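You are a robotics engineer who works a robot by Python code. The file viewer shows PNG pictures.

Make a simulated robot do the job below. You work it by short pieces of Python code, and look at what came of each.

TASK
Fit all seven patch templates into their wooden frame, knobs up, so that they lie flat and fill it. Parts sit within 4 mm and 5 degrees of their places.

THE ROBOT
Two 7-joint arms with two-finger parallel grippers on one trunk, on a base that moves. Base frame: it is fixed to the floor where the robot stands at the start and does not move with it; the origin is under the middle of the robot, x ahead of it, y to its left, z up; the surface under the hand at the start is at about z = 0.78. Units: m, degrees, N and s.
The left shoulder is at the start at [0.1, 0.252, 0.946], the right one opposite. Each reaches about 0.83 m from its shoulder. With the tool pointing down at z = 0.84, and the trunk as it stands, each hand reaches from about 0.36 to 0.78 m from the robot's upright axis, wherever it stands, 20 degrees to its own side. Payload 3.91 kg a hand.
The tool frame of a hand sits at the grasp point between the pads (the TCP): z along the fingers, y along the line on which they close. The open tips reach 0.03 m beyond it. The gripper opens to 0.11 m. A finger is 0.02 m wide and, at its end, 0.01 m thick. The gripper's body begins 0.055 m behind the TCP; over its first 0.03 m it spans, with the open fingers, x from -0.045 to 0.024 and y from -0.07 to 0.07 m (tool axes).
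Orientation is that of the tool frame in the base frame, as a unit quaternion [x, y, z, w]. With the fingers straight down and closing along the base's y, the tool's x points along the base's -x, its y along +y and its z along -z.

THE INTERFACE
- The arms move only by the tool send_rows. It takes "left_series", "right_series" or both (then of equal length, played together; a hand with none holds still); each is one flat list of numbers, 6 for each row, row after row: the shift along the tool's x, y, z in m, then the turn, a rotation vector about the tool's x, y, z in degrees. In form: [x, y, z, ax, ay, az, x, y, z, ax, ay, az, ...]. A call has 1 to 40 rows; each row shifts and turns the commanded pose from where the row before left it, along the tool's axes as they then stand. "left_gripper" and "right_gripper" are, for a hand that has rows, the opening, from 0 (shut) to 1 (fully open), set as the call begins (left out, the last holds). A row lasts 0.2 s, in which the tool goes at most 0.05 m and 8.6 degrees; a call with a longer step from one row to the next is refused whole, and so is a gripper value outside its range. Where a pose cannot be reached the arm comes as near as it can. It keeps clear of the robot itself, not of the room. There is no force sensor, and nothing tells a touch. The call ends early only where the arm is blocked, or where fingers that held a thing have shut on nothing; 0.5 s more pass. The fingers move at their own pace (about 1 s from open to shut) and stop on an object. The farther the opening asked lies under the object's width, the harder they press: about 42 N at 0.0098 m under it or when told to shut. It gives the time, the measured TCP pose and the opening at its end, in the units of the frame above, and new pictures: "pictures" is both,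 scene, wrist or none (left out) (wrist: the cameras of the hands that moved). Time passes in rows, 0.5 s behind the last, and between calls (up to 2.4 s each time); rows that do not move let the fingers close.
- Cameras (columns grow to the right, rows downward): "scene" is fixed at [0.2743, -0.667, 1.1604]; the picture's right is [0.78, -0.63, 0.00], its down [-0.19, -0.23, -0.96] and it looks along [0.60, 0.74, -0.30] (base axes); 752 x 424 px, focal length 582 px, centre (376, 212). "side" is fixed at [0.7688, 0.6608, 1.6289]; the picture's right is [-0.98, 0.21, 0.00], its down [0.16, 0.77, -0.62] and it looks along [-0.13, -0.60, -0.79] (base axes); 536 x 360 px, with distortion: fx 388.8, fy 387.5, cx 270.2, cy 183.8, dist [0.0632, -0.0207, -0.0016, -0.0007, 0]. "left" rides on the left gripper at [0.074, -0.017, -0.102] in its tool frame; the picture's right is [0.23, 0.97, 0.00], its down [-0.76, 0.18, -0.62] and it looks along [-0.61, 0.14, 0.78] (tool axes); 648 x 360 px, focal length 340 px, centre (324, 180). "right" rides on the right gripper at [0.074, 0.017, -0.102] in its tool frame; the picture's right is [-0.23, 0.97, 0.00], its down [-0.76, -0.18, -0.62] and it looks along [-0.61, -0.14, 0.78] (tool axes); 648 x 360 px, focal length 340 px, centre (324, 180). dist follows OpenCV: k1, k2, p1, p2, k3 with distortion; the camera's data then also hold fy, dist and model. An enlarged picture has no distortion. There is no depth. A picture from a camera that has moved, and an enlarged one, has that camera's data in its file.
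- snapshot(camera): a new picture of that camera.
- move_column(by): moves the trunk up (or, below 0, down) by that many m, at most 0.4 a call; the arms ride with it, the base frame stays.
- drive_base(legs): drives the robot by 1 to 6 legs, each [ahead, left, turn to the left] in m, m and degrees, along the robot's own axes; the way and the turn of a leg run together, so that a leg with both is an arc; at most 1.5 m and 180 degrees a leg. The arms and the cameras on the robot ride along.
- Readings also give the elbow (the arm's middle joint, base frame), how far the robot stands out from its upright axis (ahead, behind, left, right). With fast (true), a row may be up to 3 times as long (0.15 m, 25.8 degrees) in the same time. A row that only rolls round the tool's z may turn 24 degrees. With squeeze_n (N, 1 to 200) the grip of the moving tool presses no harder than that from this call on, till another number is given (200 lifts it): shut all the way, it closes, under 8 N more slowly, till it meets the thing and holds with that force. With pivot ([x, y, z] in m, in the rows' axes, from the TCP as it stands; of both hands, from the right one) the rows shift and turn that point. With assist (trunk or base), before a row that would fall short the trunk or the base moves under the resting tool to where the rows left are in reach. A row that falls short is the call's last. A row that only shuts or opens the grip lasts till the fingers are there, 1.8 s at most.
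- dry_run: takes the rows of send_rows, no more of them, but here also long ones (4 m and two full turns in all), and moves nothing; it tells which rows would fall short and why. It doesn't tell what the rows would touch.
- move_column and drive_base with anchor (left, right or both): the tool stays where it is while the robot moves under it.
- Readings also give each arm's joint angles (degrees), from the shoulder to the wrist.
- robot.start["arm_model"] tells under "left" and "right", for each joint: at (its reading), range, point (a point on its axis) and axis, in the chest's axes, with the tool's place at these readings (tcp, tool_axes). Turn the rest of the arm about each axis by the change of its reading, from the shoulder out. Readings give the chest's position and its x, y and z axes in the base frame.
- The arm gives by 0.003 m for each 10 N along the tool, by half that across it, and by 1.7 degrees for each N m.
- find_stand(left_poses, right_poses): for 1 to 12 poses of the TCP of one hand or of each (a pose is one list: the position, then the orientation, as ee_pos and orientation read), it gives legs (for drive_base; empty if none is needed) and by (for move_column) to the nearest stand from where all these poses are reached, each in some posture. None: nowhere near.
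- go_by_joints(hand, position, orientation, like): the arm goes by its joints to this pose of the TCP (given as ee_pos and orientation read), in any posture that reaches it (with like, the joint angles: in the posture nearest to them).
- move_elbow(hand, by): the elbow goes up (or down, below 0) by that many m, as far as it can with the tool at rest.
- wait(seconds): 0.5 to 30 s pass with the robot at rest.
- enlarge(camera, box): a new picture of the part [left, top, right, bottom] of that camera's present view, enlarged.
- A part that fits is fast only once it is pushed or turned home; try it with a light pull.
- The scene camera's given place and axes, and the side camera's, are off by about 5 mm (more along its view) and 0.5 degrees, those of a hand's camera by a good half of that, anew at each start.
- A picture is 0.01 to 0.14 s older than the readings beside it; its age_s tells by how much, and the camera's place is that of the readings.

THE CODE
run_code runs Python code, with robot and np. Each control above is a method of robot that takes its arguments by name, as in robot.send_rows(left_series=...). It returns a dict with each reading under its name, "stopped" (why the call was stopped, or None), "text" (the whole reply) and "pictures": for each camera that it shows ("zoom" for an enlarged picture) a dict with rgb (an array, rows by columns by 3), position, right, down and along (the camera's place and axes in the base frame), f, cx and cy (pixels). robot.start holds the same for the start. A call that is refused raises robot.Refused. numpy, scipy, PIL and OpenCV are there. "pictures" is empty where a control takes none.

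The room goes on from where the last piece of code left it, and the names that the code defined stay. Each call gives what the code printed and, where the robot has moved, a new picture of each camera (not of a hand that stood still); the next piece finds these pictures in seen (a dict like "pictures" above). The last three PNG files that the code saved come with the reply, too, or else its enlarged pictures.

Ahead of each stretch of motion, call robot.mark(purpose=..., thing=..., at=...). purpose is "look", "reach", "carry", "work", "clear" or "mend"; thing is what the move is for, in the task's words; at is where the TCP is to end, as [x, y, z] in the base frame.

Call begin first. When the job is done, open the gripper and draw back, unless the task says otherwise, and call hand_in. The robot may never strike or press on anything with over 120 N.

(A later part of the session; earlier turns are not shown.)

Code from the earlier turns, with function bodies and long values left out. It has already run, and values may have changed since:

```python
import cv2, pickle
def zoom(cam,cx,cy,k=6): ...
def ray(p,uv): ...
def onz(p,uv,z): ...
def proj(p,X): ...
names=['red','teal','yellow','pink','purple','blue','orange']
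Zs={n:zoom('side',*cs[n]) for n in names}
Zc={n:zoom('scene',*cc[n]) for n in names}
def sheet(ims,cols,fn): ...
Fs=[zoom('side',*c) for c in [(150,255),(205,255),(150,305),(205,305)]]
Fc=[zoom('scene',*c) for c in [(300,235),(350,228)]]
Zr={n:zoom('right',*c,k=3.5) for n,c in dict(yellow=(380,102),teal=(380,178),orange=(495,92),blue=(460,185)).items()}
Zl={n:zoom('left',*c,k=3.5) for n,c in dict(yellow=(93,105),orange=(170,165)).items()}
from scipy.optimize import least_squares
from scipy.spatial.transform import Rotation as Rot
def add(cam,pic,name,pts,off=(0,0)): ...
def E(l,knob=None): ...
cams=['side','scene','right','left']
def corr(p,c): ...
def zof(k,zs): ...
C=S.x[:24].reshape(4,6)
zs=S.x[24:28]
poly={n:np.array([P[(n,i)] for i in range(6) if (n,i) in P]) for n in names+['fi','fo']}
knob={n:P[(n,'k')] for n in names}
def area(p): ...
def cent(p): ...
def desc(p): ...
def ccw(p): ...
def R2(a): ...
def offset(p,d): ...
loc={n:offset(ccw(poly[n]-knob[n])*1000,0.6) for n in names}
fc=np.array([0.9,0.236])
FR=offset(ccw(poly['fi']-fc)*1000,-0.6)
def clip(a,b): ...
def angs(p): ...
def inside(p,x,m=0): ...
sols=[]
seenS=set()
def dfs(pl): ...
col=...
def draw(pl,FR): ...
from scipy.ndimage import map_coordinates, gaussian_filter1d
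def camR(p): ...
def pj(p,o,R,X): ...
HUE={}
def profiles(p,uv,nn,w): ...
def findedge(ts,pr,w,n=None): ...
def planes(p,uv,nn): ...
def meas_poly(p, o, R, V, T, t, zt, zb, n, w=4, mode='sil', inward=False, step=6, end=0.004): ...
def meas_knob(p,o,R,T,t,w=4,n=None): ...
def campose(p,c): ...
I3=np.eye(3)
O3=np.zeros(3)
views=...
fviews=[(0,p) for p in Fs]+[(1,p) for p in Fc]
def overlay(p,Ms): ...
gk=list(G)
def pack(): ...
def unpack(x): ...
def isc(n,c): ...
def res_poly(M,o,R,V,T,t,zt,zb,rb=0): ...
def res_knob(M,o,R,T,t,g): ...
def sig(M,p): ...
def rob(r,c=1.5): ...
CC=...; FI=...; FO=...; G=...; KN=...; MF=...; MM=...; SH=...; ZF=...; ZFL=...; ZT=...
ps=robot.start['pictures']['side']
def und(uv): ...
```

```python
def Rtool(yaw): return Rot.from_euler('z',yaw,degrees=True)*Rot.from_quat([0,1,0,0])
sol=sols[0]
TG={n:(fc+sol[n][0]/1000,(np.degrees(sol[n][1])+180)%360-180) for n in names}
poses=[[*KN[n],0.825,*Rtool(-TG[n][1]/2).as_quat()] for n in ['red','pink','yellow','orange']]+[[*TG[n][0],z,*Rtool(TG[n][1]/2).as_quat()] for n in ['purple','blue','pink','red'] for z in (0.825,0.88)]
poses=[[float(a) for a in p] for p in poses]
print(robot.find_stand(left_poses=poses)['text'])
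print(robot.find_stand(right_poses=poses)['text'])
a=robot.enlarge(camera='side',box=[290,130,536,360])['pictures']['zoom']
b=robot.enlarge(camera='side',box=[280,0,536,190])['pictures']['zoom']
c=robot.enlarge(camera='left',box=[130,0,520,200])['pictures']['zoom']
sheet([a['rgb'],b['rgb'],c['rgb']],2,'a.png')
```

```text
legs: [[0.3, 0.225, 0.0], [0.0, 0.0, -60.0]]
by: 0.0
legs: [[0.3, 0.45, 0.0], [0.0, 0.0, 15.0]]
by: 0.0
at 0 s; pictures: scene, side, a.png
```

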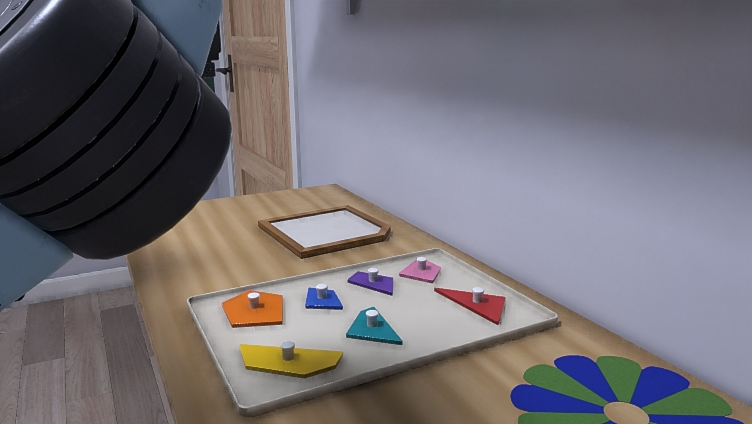

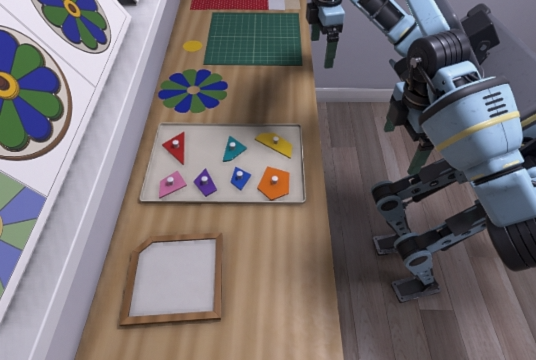

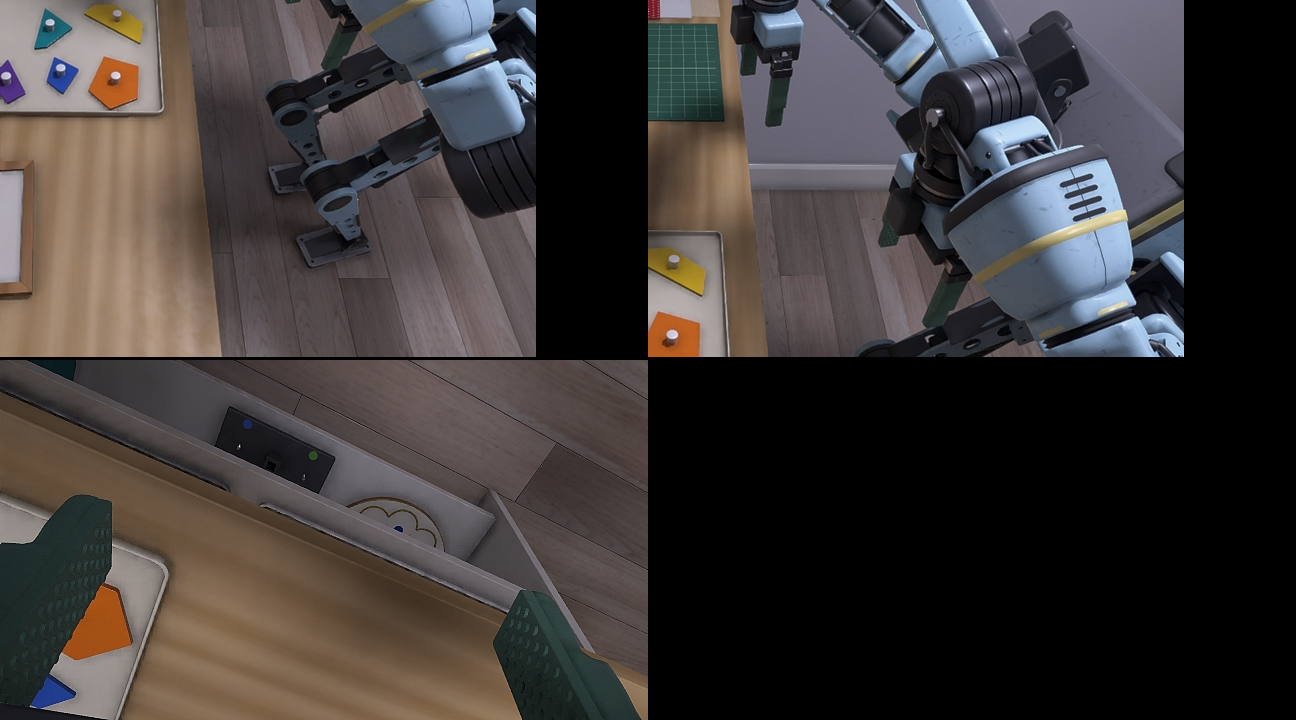

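```python
# exact layout with uniform gaps
def world(n,q): return SH[n]@R2(q[2]).T+q[:2]
Q0={n:np.r_[TG[n][0],np.radians(TG[n][1])] for n in names}
def contacts(Q):
    W={n:world(n,Q[n]) for n in Q};W['F']=FI[::-1];out=[];ks=list(W)
    for a in range(len(ks)):
        for b in range(a+1,len(ks)):
            A,B=W[ks[a]],W[ks[b]]
            for i in range(len(A)):
                p,q=A[i],A[(i+1)%len(A)];L=np.linalg.norm(q-p);e=(q-p)/L;no=np.array([e[1],-e[0]])
                for j in range(len(B)):
                    r,s=B[j],B[(j+1)%len(B)];f=(s-r)/np.linalg.norm(s-r)
                    lo,hi=max(0,(s-p)@e),min(L,(r-p)@e)
                    if e@f<-0.995 and hi-lo>0.008 and abs((p+e*(lo+hi)/2-r)@[f[1],-f[0]])<0.006: out.append((ks[a],i,ks[b],j,lo/L,hi/L))
    return out
CT=contacts(Q0)
def gaps(Q,ct=None):
    W={n:world(n,Q[n]) for n in Q};W['F']=FI[::-1];g=[]
    for a,i,b,j,lo,hi in (ct or CT):
        A,B=W[a],W[b];p,q=A[i],A[(i+1)%len(A)];r,s=B[j],B[(j+1)%len(B)];f=(s-r)/np.linalg.norm(s-r)
        g.append([(p+(q-p)*t-r)@[f[1],-f[0]] for t in(lo,hi)])
    return np.array(g)*1000
isF=np.array([c[2]=='F' for c in CT])
S=least_squares(lambda x:(gaps(dict(zip(names,x[2:].reshape(7,3))))-np.where(isF,x[0],x[1])[:,None]).ravel(),np.r_[1,1,np.concatenate([Q0[n] for n in names])])
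QN=dict(zip(names,S.x[2:].reshape(7,3)));print(S.x[:2],np.std(S.fun))
for c,g in zip(CT,gaps(QN)): print(c[:4],g.round(2))
for n in names: print(n,QN[n][:2],np.degrees(QN[n][2]).round(2))
AM=robot.start['arm_model']['left'];CP=np.array(robot.start['chest position']);CA=np.array(robot.start['chest axes']).T
def fk(q):
    R=np.eye(3);t=np.zeros(3);el=None
    for i in range(7):
        a=np.array(AM['axis'][i]);p=np.array(AM['point'][i]);Ri=cv2.Rodrigues(a/np.linalg.norm(a)*np.radians(q[i]-AM['at'][i]))[0]
        if i==3: el=R@p+t
        t=t+R@(p-Ri@p);R=R@Ri
    return CP+CA@(R@AM['tcp']+t),CA@R@np.array(AM['tool_axes']).T,CP+CA@el
print(fk(AM['at']))
def ik(p,yaw,ez,q0):
    Rt=Rtool(yaw).as_matrix()
    def f(q):
        a,R,e=fk(q);return np.r_[(a-p)*1000,cv2.Rodrigues(R@Rt.T)[0].ravel()*200,(e[2]-ez)*20]
    rg=np.array(AM['range']);S=least_squares(f,np.clip(q0,rg[:,0]+1,rg[:,1]-1),bounds=(rg[:,0],rg[:,1]));return S.x,np.abs(S.fun[:6]).max(),fk(S.x)[2]
nrm=np.array([0.975,-0.221]);lat=np.array([0.221,0.975])
for hd,sl in [(-25,0.26),(-32,0.28),(-40,0.30)]:
    a=np.radians(-hd-12.8);knee=0.225*np.cos(a)+0.154*np.sin(a);bn=0.464-0.02-knee
    b=bn*nrm+(sl-(-0.1*np.sin(a)+0.252*np.cos(a)))*lat;print('heading',hd,'base',b)
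    for lab,p in [('red pick',KN['red']),('yellow pick',KN['yellow']),('orange pick',KN['orange']),('red',QN['red'][:2]),('teal',QN['teal'][:2]),('purple',QN['purple'][:2])]:
        pr=R2(np.radians(-hd))@(p-b);q,e,el=ik(np.r_[pr,0.825],-hd-13,1.04,np.array(AM['at']));print('  ',lab,q.round(0),round(e,2),el)
```

```text
[1.1232 1.0242] 0.10087658739643895
('red', 2, 'teal', 0) [1.08 1.12]
('red', 2, 'pink', 0) [1.09 1.12]
('red', 2, 'orange', 0) [1.07 1.16]
('red', 0, 'F', 1) [1.3  1.24]
('red', 1, 'F', 0) [1.29 1.35]
('teal', 3, 'yellow', 0) [0.85 1.11]
('teal', 3, 'orange', 1) [0.97 1.01]
('teal', 1, 'F', 0) [1.03 0.97]
('teal', 2, 'F', 4) [1.16 1.09]
('yellow', 4, 'blue', 1) [0.88 1.01]
('yellow', 4, 'orange', 2) [0.94 1.06]
('yellow', 1, 'F', 4) [1.14 0.98]
('yellow', 2, 'F', 3) [1.09 1.12]
('yellow', 3, 'F', 2) [1.1  1.07]
('pink', 2, 'purple', 2) [1.08 1.07]
('pink', 1, 'orange', 4) [0.96 0.91]
('pink', 3, 'F', 1) [1.07 0.93]
('purple', 3, 'blue', 3) [0.93 0.94]
('purple', 2, 'orange', 3) [1.07 1.05]
('purple', 0, 'F', 2) [1.29 1.19]
('purple', 1, 'F', 1) [1.14 0.9 ]
('blue', 0, 'orange', 3) [1.08 1.04]
('blue', 2, 'F', 2) [1.1  1.15]
red [0.8476 0.2965] 140.05
teal [0.8309 0.1878] 46.69
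yellow [0.9214 0.1711] 46.52
pink [0.921 0.294] 140.48
purple [0.9727 0.2758] -33.81
blue [0.961  0.2173] 126.23
orange [0.8856 0.2361] 103.38
(array([0.3927, 0.1797, 1.0731]), array([[-1.0001, -0.0016,  0.    ],
       [-0.0016,  1.    , -0.0009],
       [ 0.    , -0.0009, -1.0001]]), array([0.3186, 0.4401, 1.1147]))
heading -25 base [ 0.1944 -0.0084]
   red pick [ 147.   10. -120.   52.  121.  -83.   46.] 0.0 [0.4183 0.2868 1.0394]
   yellow pick [146.  24. -95. 120. 105. -84. 107.] 0.0 [0.4012 0.3607 1.04  ]
   orange pick [ 155.   53. -104.  137.  106.  -84.   94.] 0.0 [0.303  0.5001 1.04  ]
   red [ 170.   83. -124.   95.   95.  -97.   23.] 0.02 [0.1582 0.5799 0.976 ]
   teal [ 170.   72. -128.  103.  102.  -89.   39.] 0.01 [0.2072 0.5608 1.0164]
   purple [ 162.   55. -140.   56.  118.  -83.    3.] 0.0 [0.2865 0.5128 1.0399]
heading -32 base [0.1929 0.0331]
   red pick [ 148.   16. -119.   54.  119.  -83.   50.] 0.0 [0.4126 0.3211 1.04  ]
   yellow pick [147.  27. -96. 119. 105. -84. 110.] 0.0 [0.3958 0.3745 1.04  ]
   orange pick [ 157.   55. -105.  139.  106.  -84.   99.] 0.0 [0.2925 0.5084 1.04  ]
   red [ 51. 107. -16. 101. 106. -84.  25.] 0.0 [0.108  0.5731 1.0398]
   teal [ 170.   80. -124.  108.   98.  -94.   45.] 0.01 [0.171  0.5762 0.9871]
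   purple [ 170.   65. -142.   65.  111.  -85.   11.] 0.0 [0.2333 0.5461 1.0326]
heading -40 base [0.196  0.0802]
   red pick [ 149.   24. -119.   58.  117.  -83.   55.] 0.0 [0.401  0.3613 1.04  ]
   yellow pick [147.  30. -98. 118. 105. -84. 114.] 0.0 [0.3882 0.3916 1.04  ]
   orange pick [ 159.   58. -107.  140.  107.  -84.  106.] 0.0 [0.2795 0.5178 1.0399]
   red [ 77. 111. -42. 107. 105. -84.  30.] 0.0 [0.0528 0.5698 1.04  ]
   teal [ 170.   90. -119.  113.   95. -101.   51.] 0.02 [0.1299 0.585  0.9539]
   purple [ 170.   80. -127.   74.   95.  -95.   19.] 0.02 [0.1708 0.5765 0.9851]
at 0 s; pictures: none, as the robot has not moved
```

```python
def rows_from(p0,R0,way):
    out=[];p=np.array(p0,float);R=R0
    for q,Rq in way:
        q=np.array(q,float);out+=list(R.inv().apply(q-p))+list(np.degrees((R.inv()*Rq).as_rotvec()));p,R=q,Rq
    return [float(a) for a in out]
st=robot.start
order=['red','teal','yellow','blue','purple','pink','orange']
YP=dict(red=-60,teal=-45,yellow=-50,blue=-110,purple=-5,pink=-60,orange=-90)
def stand(hd,sl,m=0.02):
    a=np.radians(-hd-12.8);knee=0.225*np.cos(a)+0.154*np.sin(a);bn=0.464-m-knee
    return bn*nrm+(sl-(-0.1*np.sin(a)+0.252*np.cos(a)))*lat
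for hd,sl in [(-22,0.26)]:
    b=stand(hd,sl);print(b)
    rel=lambda p,z,y:(np.r_[R2(np.radians(-hd))@(p-b),z],Rtool(y-hd))
    for n in order:
        y=YP[n];y2=y+np.degrees(QN[n][2])
        way=[rel(KN[n],0.87,y),rel(KN[n],0.823,y),rel(KN[n],0.87,y),rel(QN[n][:2],0.87,y2),rel(QN[n][:2],0.827,y2)]
        r=robot.dry_run(left_series=rows_from(st['left_ee_pos'],Rot.from_quat(st['left_orientation']),way));print(n,r['text'])
print(r.keys())
```

```text
[ 0.1984 -0.017 ]
red every row is in reach
teal every row is in reach
yellow left hand would fall short: row 1, 2, 3, 4 (row 1: the arm would meet the robot's body; short by 0.237 m and 27.0 degrees; another posture of the arm reaches the last pose; with assist the robot looks for a place from which the rows are in reach)
blue every row is in reach
purple every row is in reach
pink every row is in reach
orange every row is in reach
dict_keys(['stopped', 'text', 'every row is in reach', 'pictures'])
at 0 s; pictures: scene, side
```

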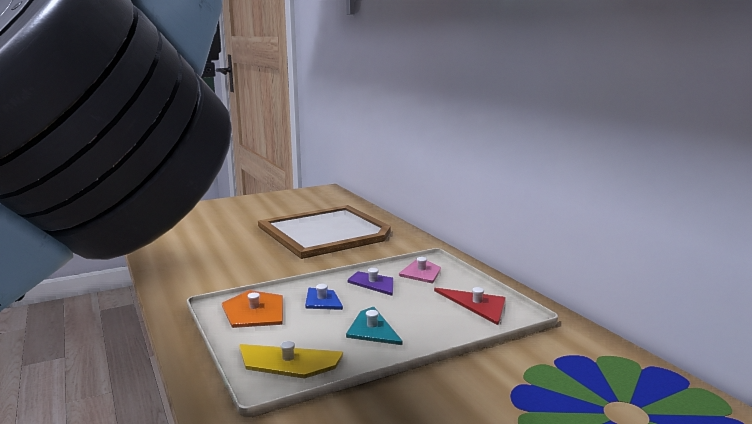

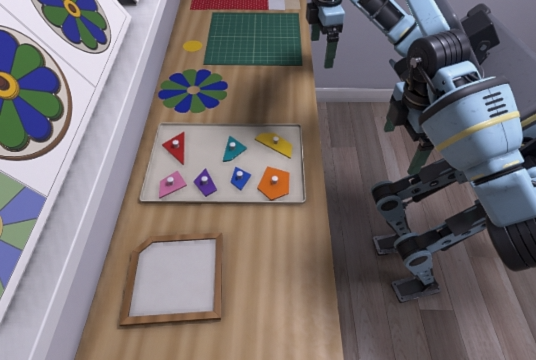

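```python
YP=dict(red=-60,teal=-10,yellow=-45,blue=-90,purple=-10,pink=-80,orange=-30)
for hd,b in [(-28,np.array([0.195,0.035])),(-28,np.array([0.185,0.02]))]:
    rel=lambda p,z,y:(np.r_[R2(np.radians(-hd))@(p-b),z],Rtool(y-hd))
    for grp in (order[:3],order[1:5],order[3:]):
        way=[]
        for n in grp:
            y=YP[n];y2=y+np.degrees(QN[n][2])
            way+=[rel(KN[n],0.87,y),rel(KN[n],0.823,y),rel(KN[n],0.87,y),rel(QN[n][:2],0.87,y2),rel(QN[n][:2],0.827,y2),rel(QN[n][:2],0.87,y2)]
        r=robot.dry_run(left_series=rows_from(st['left_ee_pos'],Rot.from_quat(st['left_orientation']),way));print(b,grp,r['text'])
```

```text
[0.195 0.035] ['red', 'teal', 'yellow'] every row is in reach
[0.195 0.035] ['teal', 'yellow', 'blue', 'purple'] left hand would fall short: row 1, 2, 3 (row 1: the arm would meet the robot's body; short by 0.246 m and 17.0 degrees; another posture of the arm reaches the last pose; with assist the robot looks for a place from which the rows are in reach)
[0.195 0.035] ['blue', 'purple', 'pink', 'orange'] every row is in reach
[0.185 0.02 ] ['red', 'teal', 'yellow'] every row is in reach
[0.185 0.02 ] ['teal', 'yellow', 'blue', 'purple'] every row is in reach
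[0.185 0.02 ] ['blue', 'purple', 'pink', 'orange'] every row is in reach
at 0 s; pictures: scene, side
```

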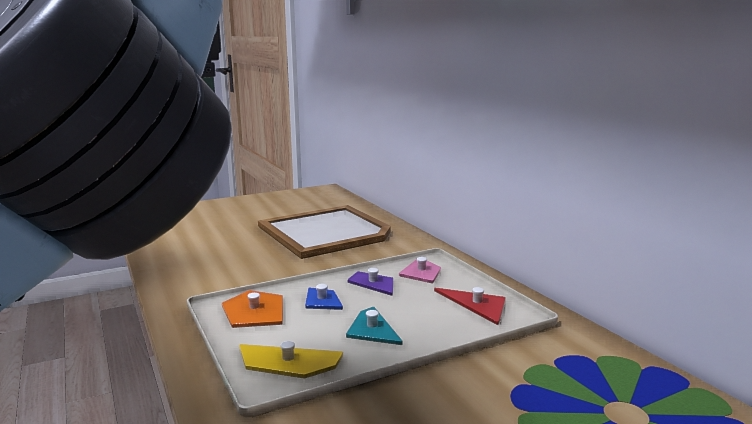

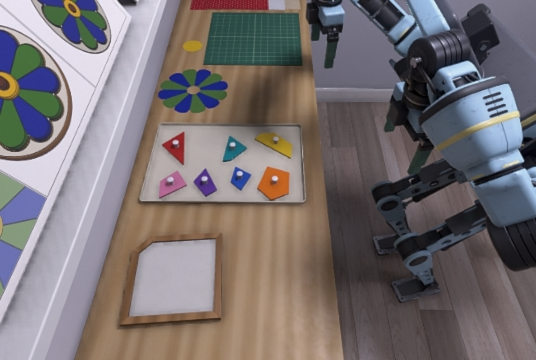

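```python
robot.mark(purpose='reach',thing='red patch template',at=[float(KN['red'][0]),float(KN['red'][1]),0.824])
cur=robot.drive_base(legs=[[0.179,0.076,-28]]);print(cur['text'])
```

```text
clock: 2.1
left_ee_pos: [0.6229, 0.0039, 1.0714]
left_orientation: [0.24, 0.971, 0.0, 0.0]
left_width: 0.1099
left_joint angles: [164.6, 39.2, -75.4, 105.0, 130.3, -115.2, 79.1]
left_elbow: [0.6803, 0.2708, 1.1122]
right_ee_pos: [0.5199, -0.3324, 1.0842]
right_orientation: [0.241, 0.971, -0.001, -0.001]
right_width: 0.1099
right_joint angles: [166.2, 32.6, -83.0, 89.7, -55.6, 115.2, -112.9]
right_elbow: [0.2974, -0.4857, 1.1301]
trunk travel left (down, up): [-0.205, 0.31]
robot x, y, heading: [0.1902, 0.0329, -28.2]
stands out: [0.51, 0.324, 0.511, 0.477]
chest position: [0.265, -0.0094, 0.9584]
chest axes: [[0.6895, -0.3654, -0.6254], [0.4682, 0.8836, -0.0001], [0.5526, -0.2928, 0.7803]]
at 2 s; pictures: scene, right, left, side
```

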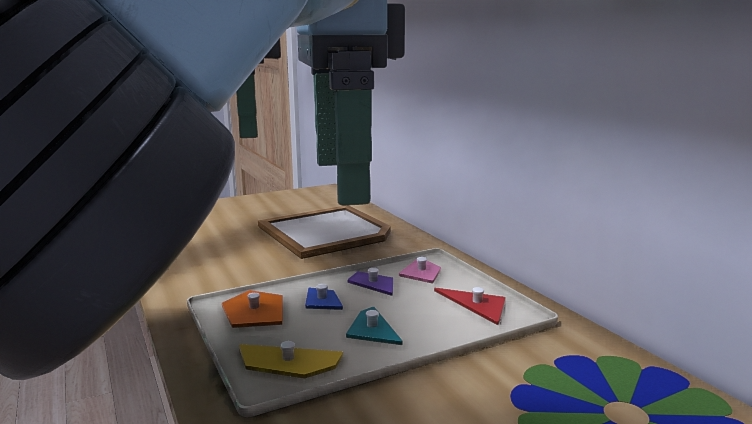

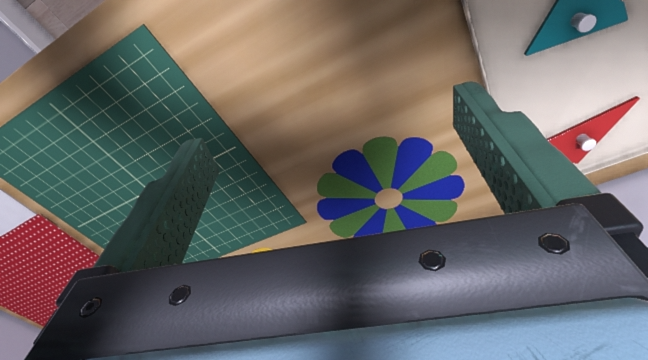

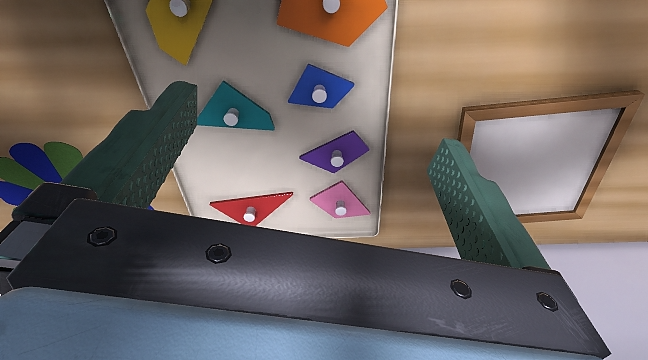

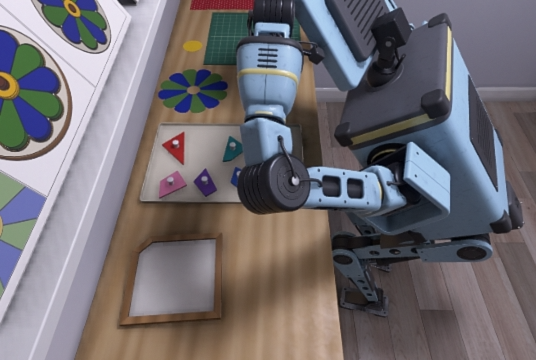

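```python
POSE={n:(I3.copy(),np.r_[KN[n],ZT]) for n in names}   # model frame poses of resting pieces
def Rz(a): return Rot.from_euler('z',a).as_matrix()
def rv(v): return cv2.Rodrigues(np.array(v,float))[0]
def fitcam(pics,o,R,ns,frame=True,ws=(14,6,3),prior=(0.004,1.0),outer=True):
    o0,R0=o.copy(),R.copy();x=np.zeros(6)
    for w in ws:
        o,R=o0+x[:3],rv(x[3:])@R0;D=[]
        for p in pics:
            for n in ns:
                T,t=POSE[n];D.append((p,n,meas_poly(p,o,R,SH[n],T,t,0,-G['th'],n,w,step=8)))
                if w<8: D.append((p,'k'+n,meas_knob(p,o,R,T,t,min(w,4))))
            if frame and (w<8 or not ns):
                D.append((p,'FI',meas_poly(p,o,R,FI,I3,O3,ZF,ZFL,None,w,'top',True,10)))
                if outer: D.append((p,'FO',meas_poly(p,o,R,FO,I3,O3,ZF,ZFL,None,w,'top',False,14)))
        D=[d for d in D if len(d[2])]
        def raw(x):
            o,R=o0+x[:3],rv(x[3:])@R0;r=[]
            for p,n,M in D:
                if n=='FI': r.append(res_poly(M,o,R,FI,I3,O3,ZF,ZFL)/sig(M,p))
                elif n=='FO': r.append(res_poly(M,o,R,FO,I3,O3,ZF,ZFL)/sig(M,p)/2)
                elif n[0]=='k': r.append(res_knob(M,o,R,*POSE[n[1:]],G)/sig(M,p))
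                else: r.append(res_poly(M,o,R,SH[n],*POSE[n],0,-G['th'],G['rb'])/sig(M,p)/(1+M[:,2]))
            return np.concatenate(r)
        S=least_squares(lambda x:np.r_[rob(raw(x),max(1.5,w-2))*0.4,x[:3]/prior[0],x[3:]/np.radians(prior[1])],x,x_scale=0.001);x=S.x
    r=raw(x);cov=np.linalg.inv(S.jac.T@S.jac)
    print(' fitcam n',len(r),'inl',round(np.mean(abs(r)<2),2),'med',round(np.median(abs(r)),2),'d',(x[:3]*1000).round(2),np.degrees(x[3:]).round(2),'sd',(np.sqrt(np.diag(cov))[:3]*1000).round(2))
    return o0+x[:3],rv(x[3:])@R0,cov,D
def show(pics,D,fn='a.png',cols=2): sheet([overlay(p,[d[2] for d in D if d[0] is p]) for p in pics],cols,fn)
HE=[]  # (camera index, reported pic, fitted o, R, cov)
for ci,pics,ns in [(2,list(Zr.values()),['yellow','teal','orange','blue','purple']),(3,list(Zl.values()),['yellow','orange','blue'])]:
    o,R,cov,D=fitcam(pics,*campose(pics[0],CC[ci]),ns,False,ws=(4,));HE.append((ci,pics[0],o,R,cov))
pl=[zoom('left',*c,k=3) for c in [(250,60),(330,60),(280,170),(540,150),(540,190)]]
o,R,cov,D=fitcam(pl,pl[0]['position'],camR(pl[0]),names);HE.append((3,pl[0],o,R,cov));show(pl,D)
pr=[zoom('right',*c,k=3) for c in [(540,60),(540,140)]]
o,R,cov,D=fitcam(pr,pr[0]['position'],camR(pr[0]),['red','teal'],False);HE.append((2,pr[0],o,R,cov))
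c0=np.array([0.8,0.05,0.79])
def m2w(X,h=None):
    h=H if h is None else h
    return c0+h[:3]+(1+h[4])*(np.array(X)-c0)@Rz(h[3]).T
def w2m(X): return c0+((np.array(X)-c0-H[:3])/(1+H[4]))@Rz(H[3])
def truecam(p,ci=3,h=None):
    h=H if h is None else h
    m=h[5:11] if ci==3 else h[11:17];R=camR(p);return p['position']+R@m[:3],R@rv(m[3:])
def predcam(p):
    o,R=truecam(p);return w2m(o),Rz(-H[3])@R
EXTRA=[]
def handeye(verbose=True):
    global H
    def f(h):
        r=[]
        for ci,p,o,R,cov in HE:
            ot,Rt=truecam(p,ci,h);e=np.r_[m2w(o,h)-ot,Rot.from_matrix(Rz(h[3])@R@Rt.T).as_rotvec()]
            L=np.linalg.cholesky(cov+np.diag([0.0004**2]*3+[np.radians(0.12)**2]*3));r.append(np.linalg.solve(L,e))
        for ci,p in [(0,Zs['red']),(1,Zc['red'])]:
            o,R=campose(p,CC[ci]);r+=[(m2w(o,h)-p['position'])/0.004,Rot.from_matrix(Rz(h[3])@R@camR(p).T).as_rotvec()/np.radians(.35)]
        for m in(h[5:11],h[11:17]): r+=[m[:3]/0.002,m[3:]/np.radians(.2)]
        for e in EXTRA: r.append(np.atleast_1d(e(h)))
        return np.concatenate(r)
    S=least_squares(f,np.zeros(17),x_scale=0.001);H=S.x;sd=np.sqrt(np.diag(np.linalg.inv(S.jac.T@S.jac)))
    print('world shift',(H[:3]*1000).round(2),'+-',(sd[:3]*1000).round(2),'yaw',np.degrees(H[3]).round(3),'scale',H[4].round(4),'mount',(H[5:8]*1000).round(2),np.degrees(H[8:11]).round(2))
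    if verbose: print(S.fun[:6*len(HE)].reshape(-1,6).round(1))
handeye()
```

```text
fitcam n 598 inl 0.99 med 0.19 d [0.01 0.15 0.05] [-0.02  0.   -0.01] sd [0.28 0.51 0.38]
 fitcam n 169 inl 1.0 med 0.16 d [-0.12 -0.36  0.23] [0.03 0.01 0.03] sd [0.86 0.96 1.02]
 fitcam n 1001 inl 0.97 med 0.28 d [-3.37  1.81  1.75] [0.04 0.07 0.18] sd [0.19 0.15 0.17]
 fitcam n 210 inl 0.99 med 0.14 d [ 0.07  3.08 -1.57] [-0.13  0.16  0.05] sd [0.58 1.39 1.37]
world shift [ 1.16 -1.08 -1.89] +- [1.62 1.42 1.73] yaw -0.019 scale 0.004 mount [-0.18 -1.64 -2.9 ] [ 0.05  0.12 -0.07]
[[ 0.3 -0.2  0.5 -0.3 -0.3 -0.3]
 [ 0.1 -0.2 -0.4  0.4  0.   0.1]
 [-0.4  0.2  0.4 -0.2  0.3  0.3]
 [-0.5  0.6 -0.9  0.   0.7  0.5]]
at 2 s; pictures: a.png
```

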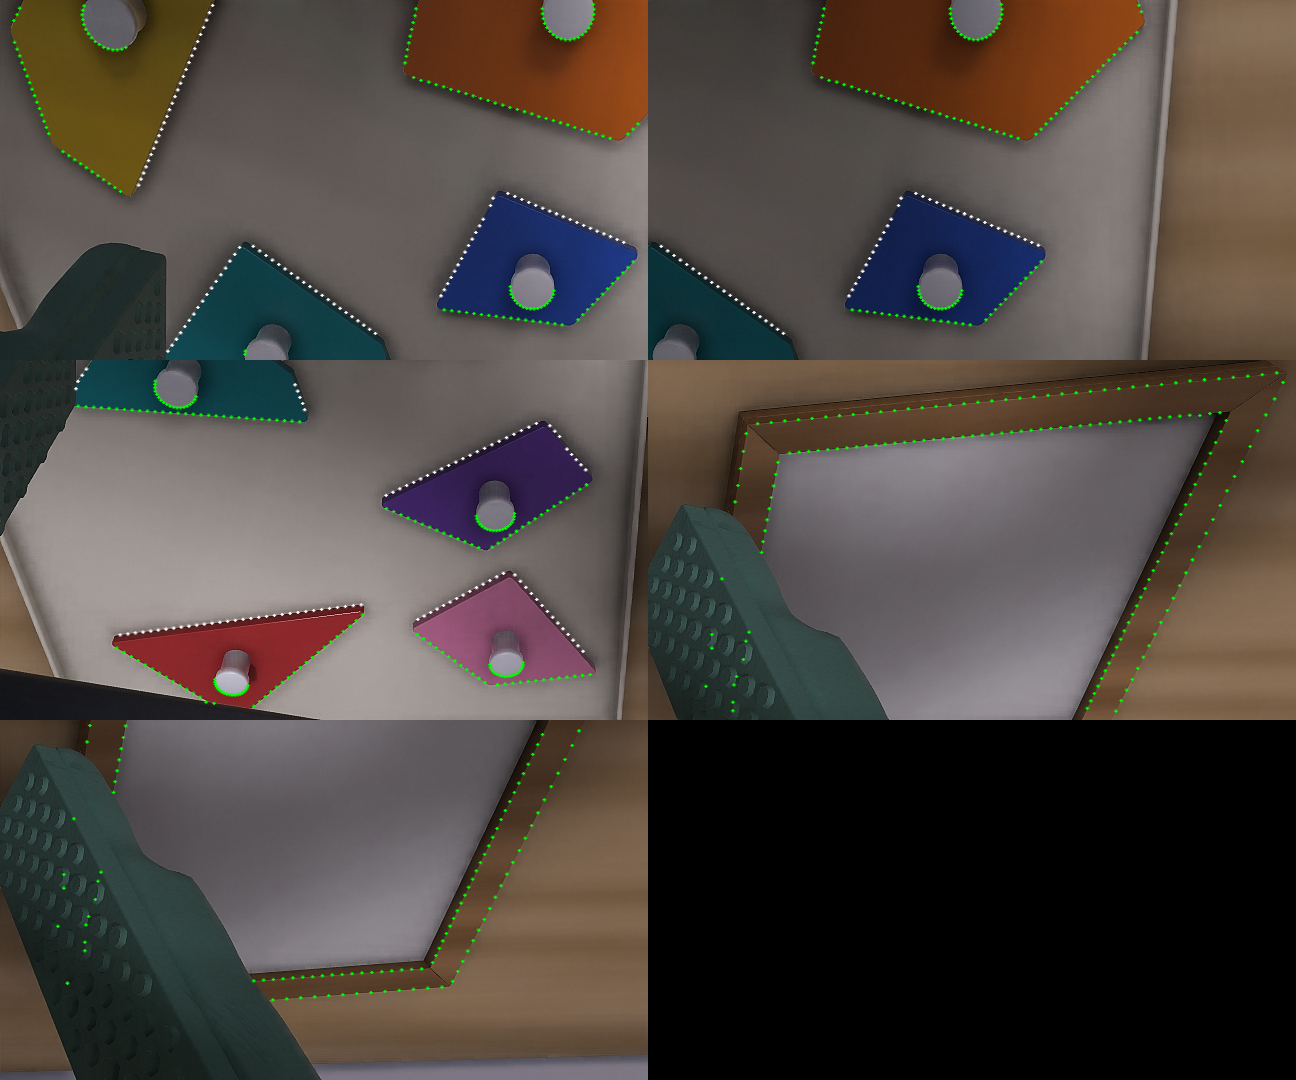

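```python
from scipy.spatial.transform import Slerp
def meas(r=None):
    r=r or cur;return np.array(r['left_ee_pos'],float),Rot.from_quat(r['left_orientation'])
# nominal mount from readings
for r_,p_ in [(st,st['pictures']['left']),(cur,pl[0])]:
    p,R=meas(r_);print(R.inv().apply(p_['position']-p),'\n',R.as_matrix().T@camR(p_))
def path(p0,R0,p1,R1,up=0.0,down=0.0,zc=None,v=0.046,w=8.2,nmin=3,rot=(0,1)):
    p0=np.array(p0,float);p1=np.array(p1,float)
    pts=[p0]
    if up: pts.append(np.r_[p0[:2],zc if zc else p0[2]+up])
    if down: pts.append(np.r_[p1[:2],zc if zc else p1[2]+down])
    pts.append(p1);Pp=[p0]
    for i in range(1,len(pts)-1):
        a,b,c=pts[i-1:i+2];la,lc=np.linalg.norm(a-b),np.linalg.norm(c-b)
        ra=min(0.05,la*(0.6 if i==1 else 0.45));rc=min(0.05,lc*(0.8 if i==len(pts)-2 else 0.45))
        A,Cc=b+(a-b)/la*ra,b+(c-b)/lc*rc
        Pp+=list(np.linspace(Pp[-1],A,60)[1:]);Pp+=[(1-t)**2*A+2*t*(1-t)*b+t*t*Cc for t in np.linspace(0,1,30)[1:]]
    Pp+=list(np.linspace(Pp[-1],p1,60)[1:]);Pp=np.array(Pp);d=np.diff(Pp,axis=0)
    sh=np.r_[0,np.cumsum(np.linalg.norm(d[:,:2],axis=1) if (up or down) else np.linalg.norm(d,axis=1)+1e-9)];f=sh/sh[-1]
    dR=(R0.inv()*R1).as_rotvec();ang=np.degrees(np.linalg.norm(dR))
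    cost=np.r_[0,np.cumsum(np.maximum(np.linalg.norm(d*[1,1,1.5],axis=1)/v,np.diff(f)*ang/w)+1e-9)]
    n=nmin
    while True:
        k=np.arange(n)+0.5;sp=np.minimum(1,np.minimum(k,n-k)/2.0)
        if sp.sum()>=cost[-1]: break
        n+=1
    cs=np.cumsum(sp)/sp.sum()*cost[-1]
    return [(np.array([np.interp(c,cost,Pp[:,j]) for j in range(3)]),R0*Rot.from_rotvec(dR*np.interp(c,cost,f))) for c in cs]
def go(way,start=None,grip=None,dry=True,**kw):
    global cur,CMD
    p0,R0=start or CMD;rows=rows_from(p0,R0,way)
    if dry:
        t=robot.dry_run(left_series=rows)['text']
        if 'every row' not in t: print('DRY:',t);return False
    if grip is not None: kw['left_gripper']=grip
    cur=robot.send_rows(left_series=rows,**kw);CMD=way[-1];p,R=meas()
    print('rows',len(way),'t',cur['clock'],'stop',cur['stopped'],'pos',p,'err',((p-CMD[0])*1000).round(1),np.degrees((R*CMD[1].inv()).as_rotvec()).round(2),'w',cur['left_width'],'\n   q',cur['left_joint angles'],'elbow',cur['left_elbow'],'chest',cur['chest position'])
    return cur['stopped'] is None
def mark(pu,n,at): robot.mark(purpose=pu,thing=n+' patch template',at=[float(a) for a in at])
CMD=meas();n='red';k=m2w(POSE[n][1]);print(k)
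mark('reach',n,k+[0,0,0.034])
go(path(*CMD,k+[0,0,0.062],Rtool(YP[n]),down=0.03),grip=0.33)
```

```text
[ 0.0728 -0.0166 -0.1023] 
 [[ 0.2267 -0.7618 -0.6068]
 [ 0.974   0.1774  0.1412]
 [ 0.     -0.623   0.7822]]
[ 0.0728 -0.0149 -0.1023] 
 [[ 0.2252 -0.762  -0.6071]
 [ 0.9743  0.1763  0.1401]
 [ 0.0003 -0.623   0.7822]]
[ 0.8752 -0.1775  0.7878]
rows 13 t 5.3 stop None pos [ 0.8753 -0.1777  0.8497] err [ 0.1 -0.2 -0.1] [-0.16 -0.04 -0.  ] w 0.0365 
   q [136.8, 9.4, -87.3, 42.0, 92.5, -98.4, 0.9] elbow [0.6987, 0.0746, 0.9951] chest [0.2666, -0.0091, 0.957]
at 5 s; pictures: scene, left, side
```

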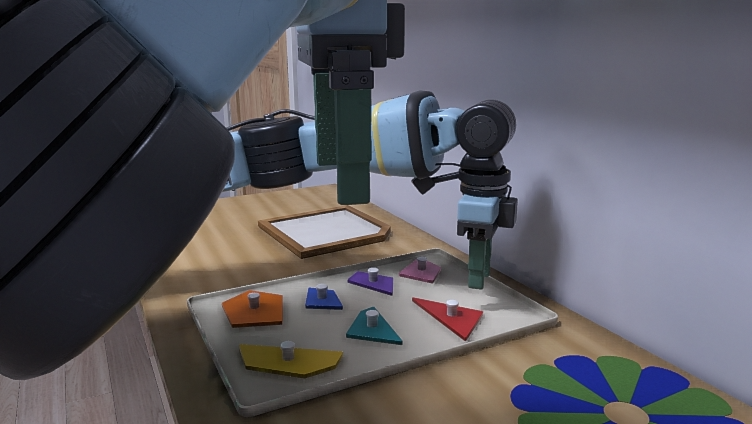

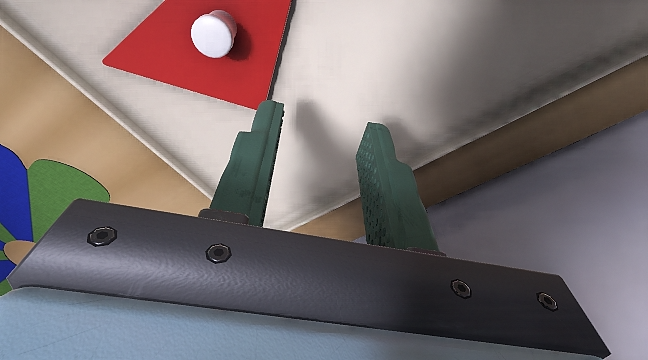

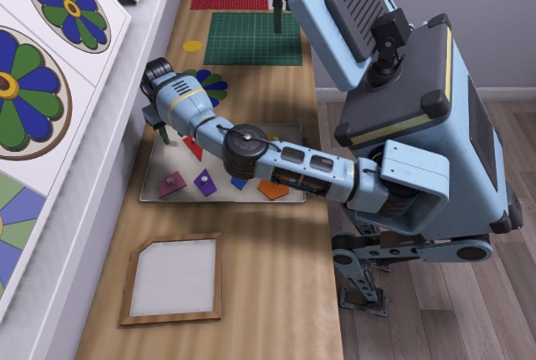

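```python
FULL={'side':st['pictures']['side'],'scene':st['pictures']['scene']}
def fixedzoom(cam,X,k=6):
    ci=cams.index(cam);p=FULL[cam];o,R=campose(p,CC[ci]);uv=pj(p,o,R,X)[0][0]
    z=zoom(cam,*uv,k=k);return (z,*campose(z,CC[ci]))
def fitpiece(n,vs,T0,t0,free=(0,1,5),ws=(14,6,3),pri=(0.01,10),quiet=False,mode='sil'):
    x=np.zeros(len(free));free=list(free)
    def ps(x):
        y=np.zeros(6);y[free]=x;return rv(y[3:])@T0,t0+y[:3]
    for w in ws:
        T,t=ps(x);D=[]
        for p,o,R in vs:
            D.append((p,n,meas_poly(p,o,R,SH[n],T,t,0,-G['th'],n if mode=='sil' else None,w,mode=mode),o,R))
            D.append((p,'k',meas_knob(p,o,R,T,t,min(w,6)),o,R))
        D=[d for d in D if len(d[2])]
        def raw(x):
            T,t=ps(x)
            return np.concatenate([res_knob(M,o,R,T,t,G)/sig(M,p) if k=='k' else res_poly(M,o,R,SH[n],T,t,0,-G['th'],G['rb'])/sig(M,p)/(1+M[:,2]) for p,k,M,o,R in D])
        sc=np.array([pri[0]]*3+[np.radians(pri[1])]*3)[free]
        S=least_squares(lambda x:np.r_[rob(raw(x),max(1.5,w-2))*0.4,x/sc],x,x_scale=0.001);x=S.x
    r=raw(x);T,t=ps(x);y=np.zeros(6);y[free]=x
    if not quiet: print(' ',n,'n',len(r),'inl',round(np.mean(abs(r)<2),2),'med',round(np.median(abs(r)),2),'d',(y[:3]*1000).round(2),np.degrees(y[3:]).round(2),'sd',(np.sqrt(np.diag(np.linalg.inv(S.jac.T@S.jac)))*np.array([1000]*3+[57.3]*3)[free]).round(2))
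    return T,t,D
def checkframe():
    vs=[fixedzoom('scene',np.r_[X,ZF]) for X in([0.86,0.25],[0.93,0.22])]+[fixedzoom('side',np.r_[X,ZF]) for X in([0.85,0.2],[0.95,0.19],[0.86,0.3],[0.96,0.28])]
    D=[]
    for p,o,R in vs: D+=[(p,FI,meas_poly(p,o,R,FI,I3,O3,ZF,ZFL,None,3,'top',True,10),o,R),(p,FO,meas_poly(p,o,R,FO,I3,O3,ZF,ZFL,None,3,'top',False,10),o,R)]
    c=np.r_[fc,0]
    raw=lambda x:np.concatenate([res_poly(M,o,R,V,Rz(x[2]),c-Rz(x[2])@c+[x[0],x[1],0],ZF,ZFL)/sig(M,p) for p,V,M,o,R in D if len(M)])
    S=least_squares(lambda x:rob(raw(x)),np.zeros(3),x_scale=0.001);r=raw(S.x)
    print('  frame n',len(r),'inl',round(np.mean(abs(r)<2),2),'shift',(S.x[:2]*1000).round(2),np.degrees(S.x[2]).round(2))
checkframe()
for m in names[1:]: fitpiece(m,[fixedzoom(c,POSE[m][1]) for c in('scene','side')],*POSE[m])
X=onz(corr(FULL['scene'],CC[1]),[452,303],ZT+G['kH'])[0];print(X)
vs=[fixedzoom(c,np.r_[X[:2],ZT]) for c in('scene','side')]
sheet([v[0]['rgb'] for v in vs]+[fixedzoom('scene',w2m(meas()[0])-[0,0,0.01])[0]['rgb']],2,'a.png')
```

```text
frame n 1047 inl 0.99 shift [0.01 0.01] -0.03
  teal n 139 inl 1.0 med 0.13 d [-0.03 -0.03  0.  ] [0.   0.   0.04] sd [0.06 0.08 0.1 ]
  yellow n 201 inl 0.93 med 0.49 d [ 0.   -0.12  0.  ] [ 0.    0.   -0.02] sd [0.07 0.08 0.11]
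  pink n 162 inl 1.0 med 0.25 d [0.04 0.01 0.  ] [ 0.    0.   -0.12] sd [0.08 0.09 0.2 ]
  purple n 181 inl 1.0 med 0.19 d [ 0.02 -0.01  0.  ] [ 0.    0.   -0.01] sd [0.07 0.08 0.18]
  blue n 101 inl 1.0 med 0.15 d [-0. -0.  0.] [ 0.    0.   -0.03] sd [0.09 0.14 0.18]
  orange n 171 inl 1.0 med 0.21 d [-0.05  0.08  0.  ] [ 0.    0.   -0.25] sd [0.08 0.08 0.21]
[ 0.8129 -0.1818  0.8081]
at 5 s; pictures: a.png
```

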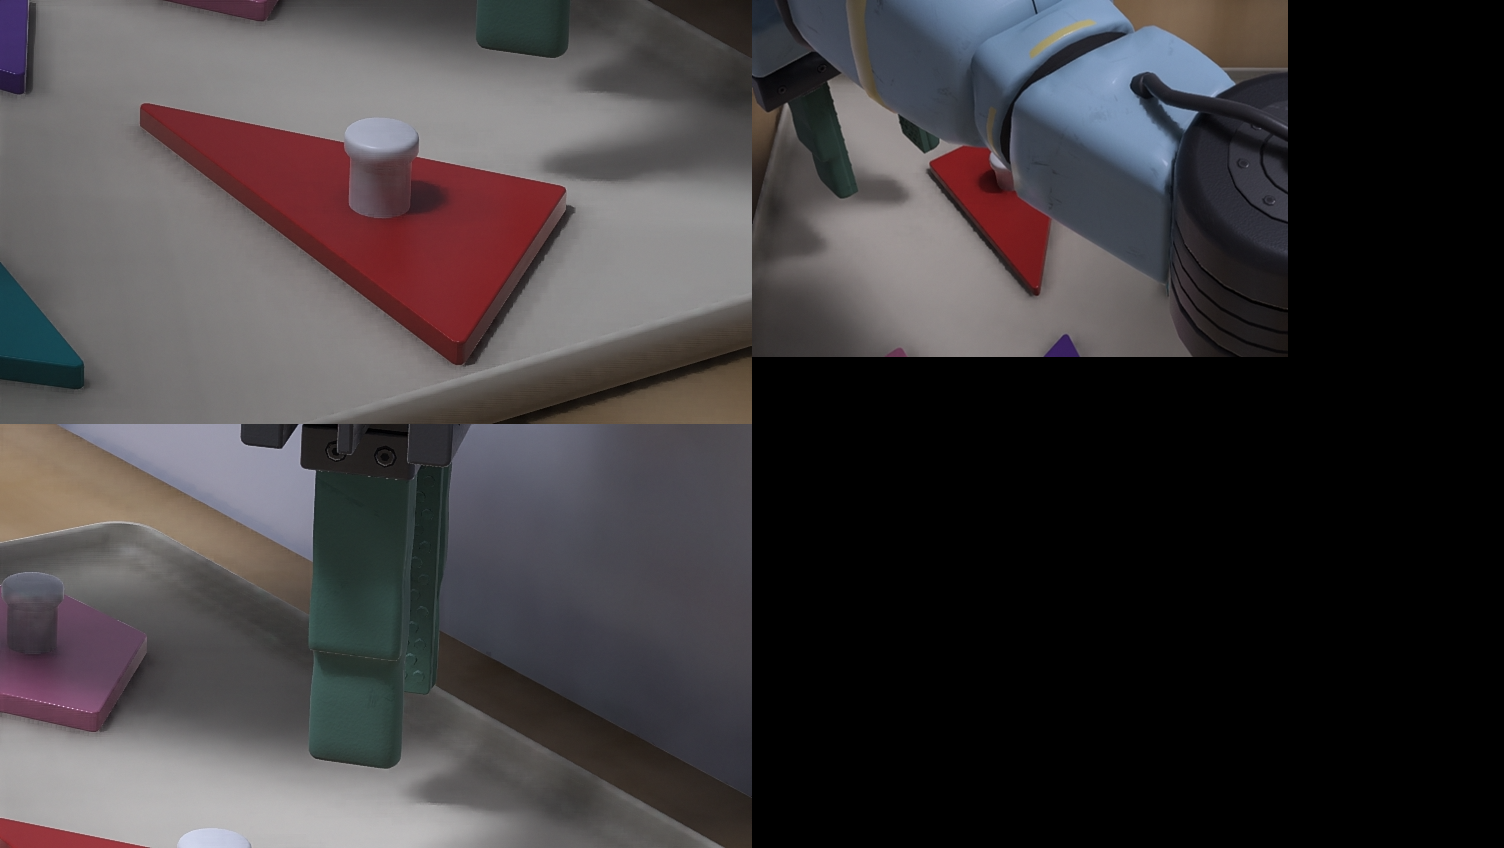

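```python
def onz2(v,uv,z):
    p,o,R=v;uv=np.atleast_2d(np.array(uv,float));d=np.c_[(uv-[p['cx'],p['cy']])/p['f'],np.ones(len(uv))]@R.T
    return o+d*((z-o[2])/d[:,2])[:,None]
Xc=onz2(vs[0],[(461,345),(568,187),(136,102)],ZT)[:,:2]
a=np.arctan2(*(Xc[2]-Xc[0])[::-1])-np.arctan2(*(SH['red'][2]-SH['red'][0])[::-1])
T,t,D=fitpiece('red',vs,Rz(a),np.r_[Xc.mean(0),ZT]);POSE['red']=(T,t)
yawof=lambda T:np.degrees(np.arctan2(T[1,0],T[0,0]))
print(t,yawof(T))
pl=[zoom('left',*c,k=2.5) for c in [(200,72)]]
o,R,cov,D=fitcam(pl,*predcam(pl[0]),['red'],False);HE.append((3,pl[0],o,R,cov));show(pl,D)
handeye()
def mountcheck(p_):
    p,R=meas();print(R.inv().apply(p_['position']-p),(R.as_matrix().T@camR(p_)).ravel())
mountcheck(pl[0]);mountcheck(seen['left'])
# fingertip check in fixed cameras
def drawtips(v,w):
    p,o,R=v;im=np.ascontiguousarray(p['rgb'].copy());pt,Rt=meas()
    for sy in(-1,1):
        X=np.array([[-.01,sy*w/2,.03],[.01,sy*w/2,.03],[.01,sy*(w/2+.01),.03],[-.01,sy*(w/2+.01),.03]]);uv=pj(p,o,R,w2m(pt+Rt.apply(X)))[0]
        cv2.polylines(im,[((uv-.5)*16).astype(np.int32)],True,(255,255,0),1,cv2.LINE_AA,4)
    return im
vt=[fixedzoom(c,w2m(meas()[0])-[0,0,0.02]) for c in('scene','side')];z=zoom('left',325,140,k=3);vt.append((z,*predcam(z)))
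sheet([drawtips(v,cur['left_width']) for v in vt],2,'b.png')
```

```text
red n 158 inl 0.99 med 0.16 d [0.   0.84 0.  ] [ 0.    0.   -0.03] sd [0.08 0.13 0.12]
[ 0.8157 -0.18    0.7897] -7.177560671045677
 fitcam n 88 inl 1.0 med 0.15 d [ 0.03 -0.87 -0.47] [0.72 0.18 0.12] sd [0.67 0.51 0.81]
world shift [ 0.03 -2.36 -0.66] +- [1.24 1.21 1.5 ] yaw -0.026 scale 0.0014 mount [-1.54 -1.89 -3.02] [ 0.13  0.15 -0.05]
[[ 0.2 -0.4  0.6 -0.3 -0.3 -0.4]
 [ 0.2 -0.3 -0.2  0.1 -0.9  0. ]
 [-0.1  0.4  1.1 -0.6 -0.3  0.2]
 [-0.4  0.7 -1.   0.1  0.7  0.5]
 [ 0.  -1.5 -0.1  2.5  0.8  0.2]]
[ 0.0728 -0.0163 -0.1022] [ 0.2266 -0.7607 -0.6083  0.974   0.1778  0.1405  0.0013 -0.6243  0.7812]
[ 0.0728 -0.0163 -0.1022] [ 0.2266 -0.7607 -0.6083  0.974   0.1778  0.1405  0.0013 -0.6243  0.7812]
at 5 s; pictures: a.png, b.png
```

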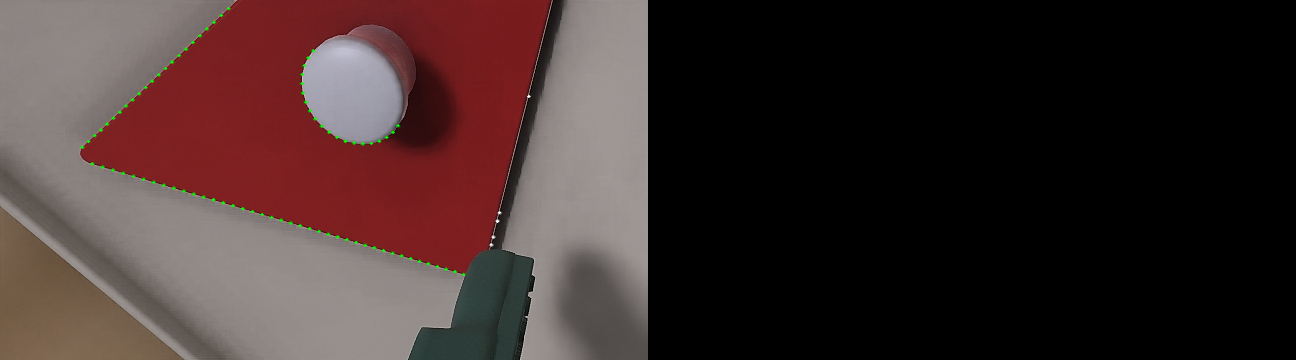

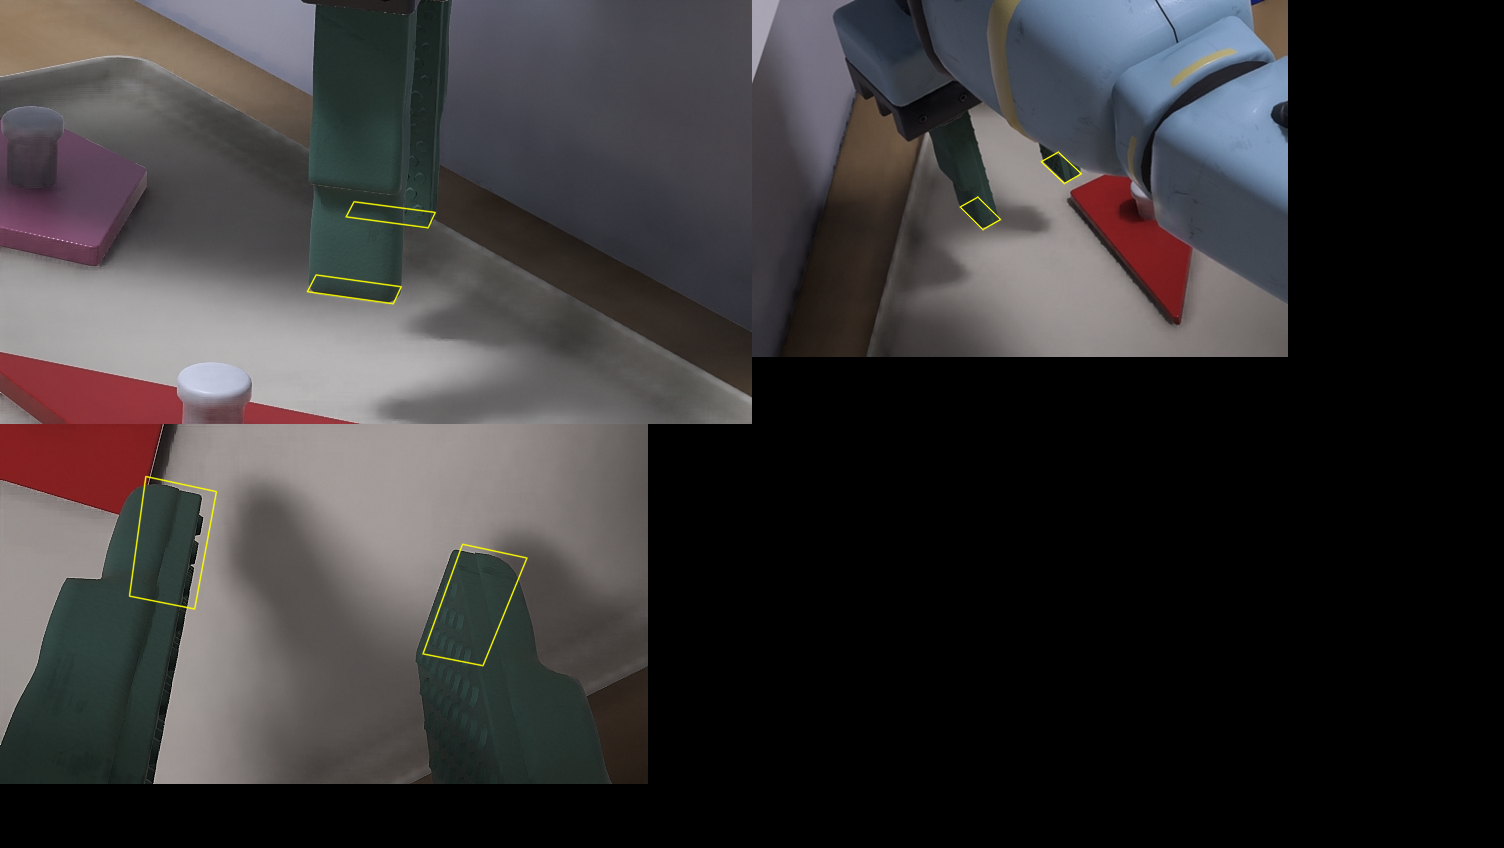

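```python
n='red';k=m2w(POSE[n][1]);print(k)
mark('reach',n,k+[0,0,0.034])
go(path(*CMD,k+[0,0,0.034],Rtool(-62),down=0.028,v=0.03))
vt=[fixedzoom(c,POSE[n][1]+[0,0,0.01]) for c in('scene','side')];z=zoom('left',325,110,k=2);vt.append((z,*predcam(z)))
fitpiece(n,vt[:2],*POSE[n])
sheet([drawtips(v,cur['left_width']) for v in vt],2,'b.png')
```

```text
[ 0.8157 -0.1827  0.789 ]
rows 5 t 6.6 stop None pos [ 0.8148 -0.1817  0.8234] err [-0.9  1.   0.4] [ 0.26 -0.02 -0.16] w 0.0365 
   q [134.8, 15.6, -88.2, 64.0, 93.7, -95.8, 14.3] elbow [0.7127, 0.1059, 0.9782] chest [0.2652, -0.0094, 0.9582]
  red n 134 inl 0.82 med 0.29 d [-0.06  0.16  0.  ] [ 0.    0.   -0.03] sd [0.1  0.28 0.14]
at 7 s; pictures: scene, left, side, b.png
```

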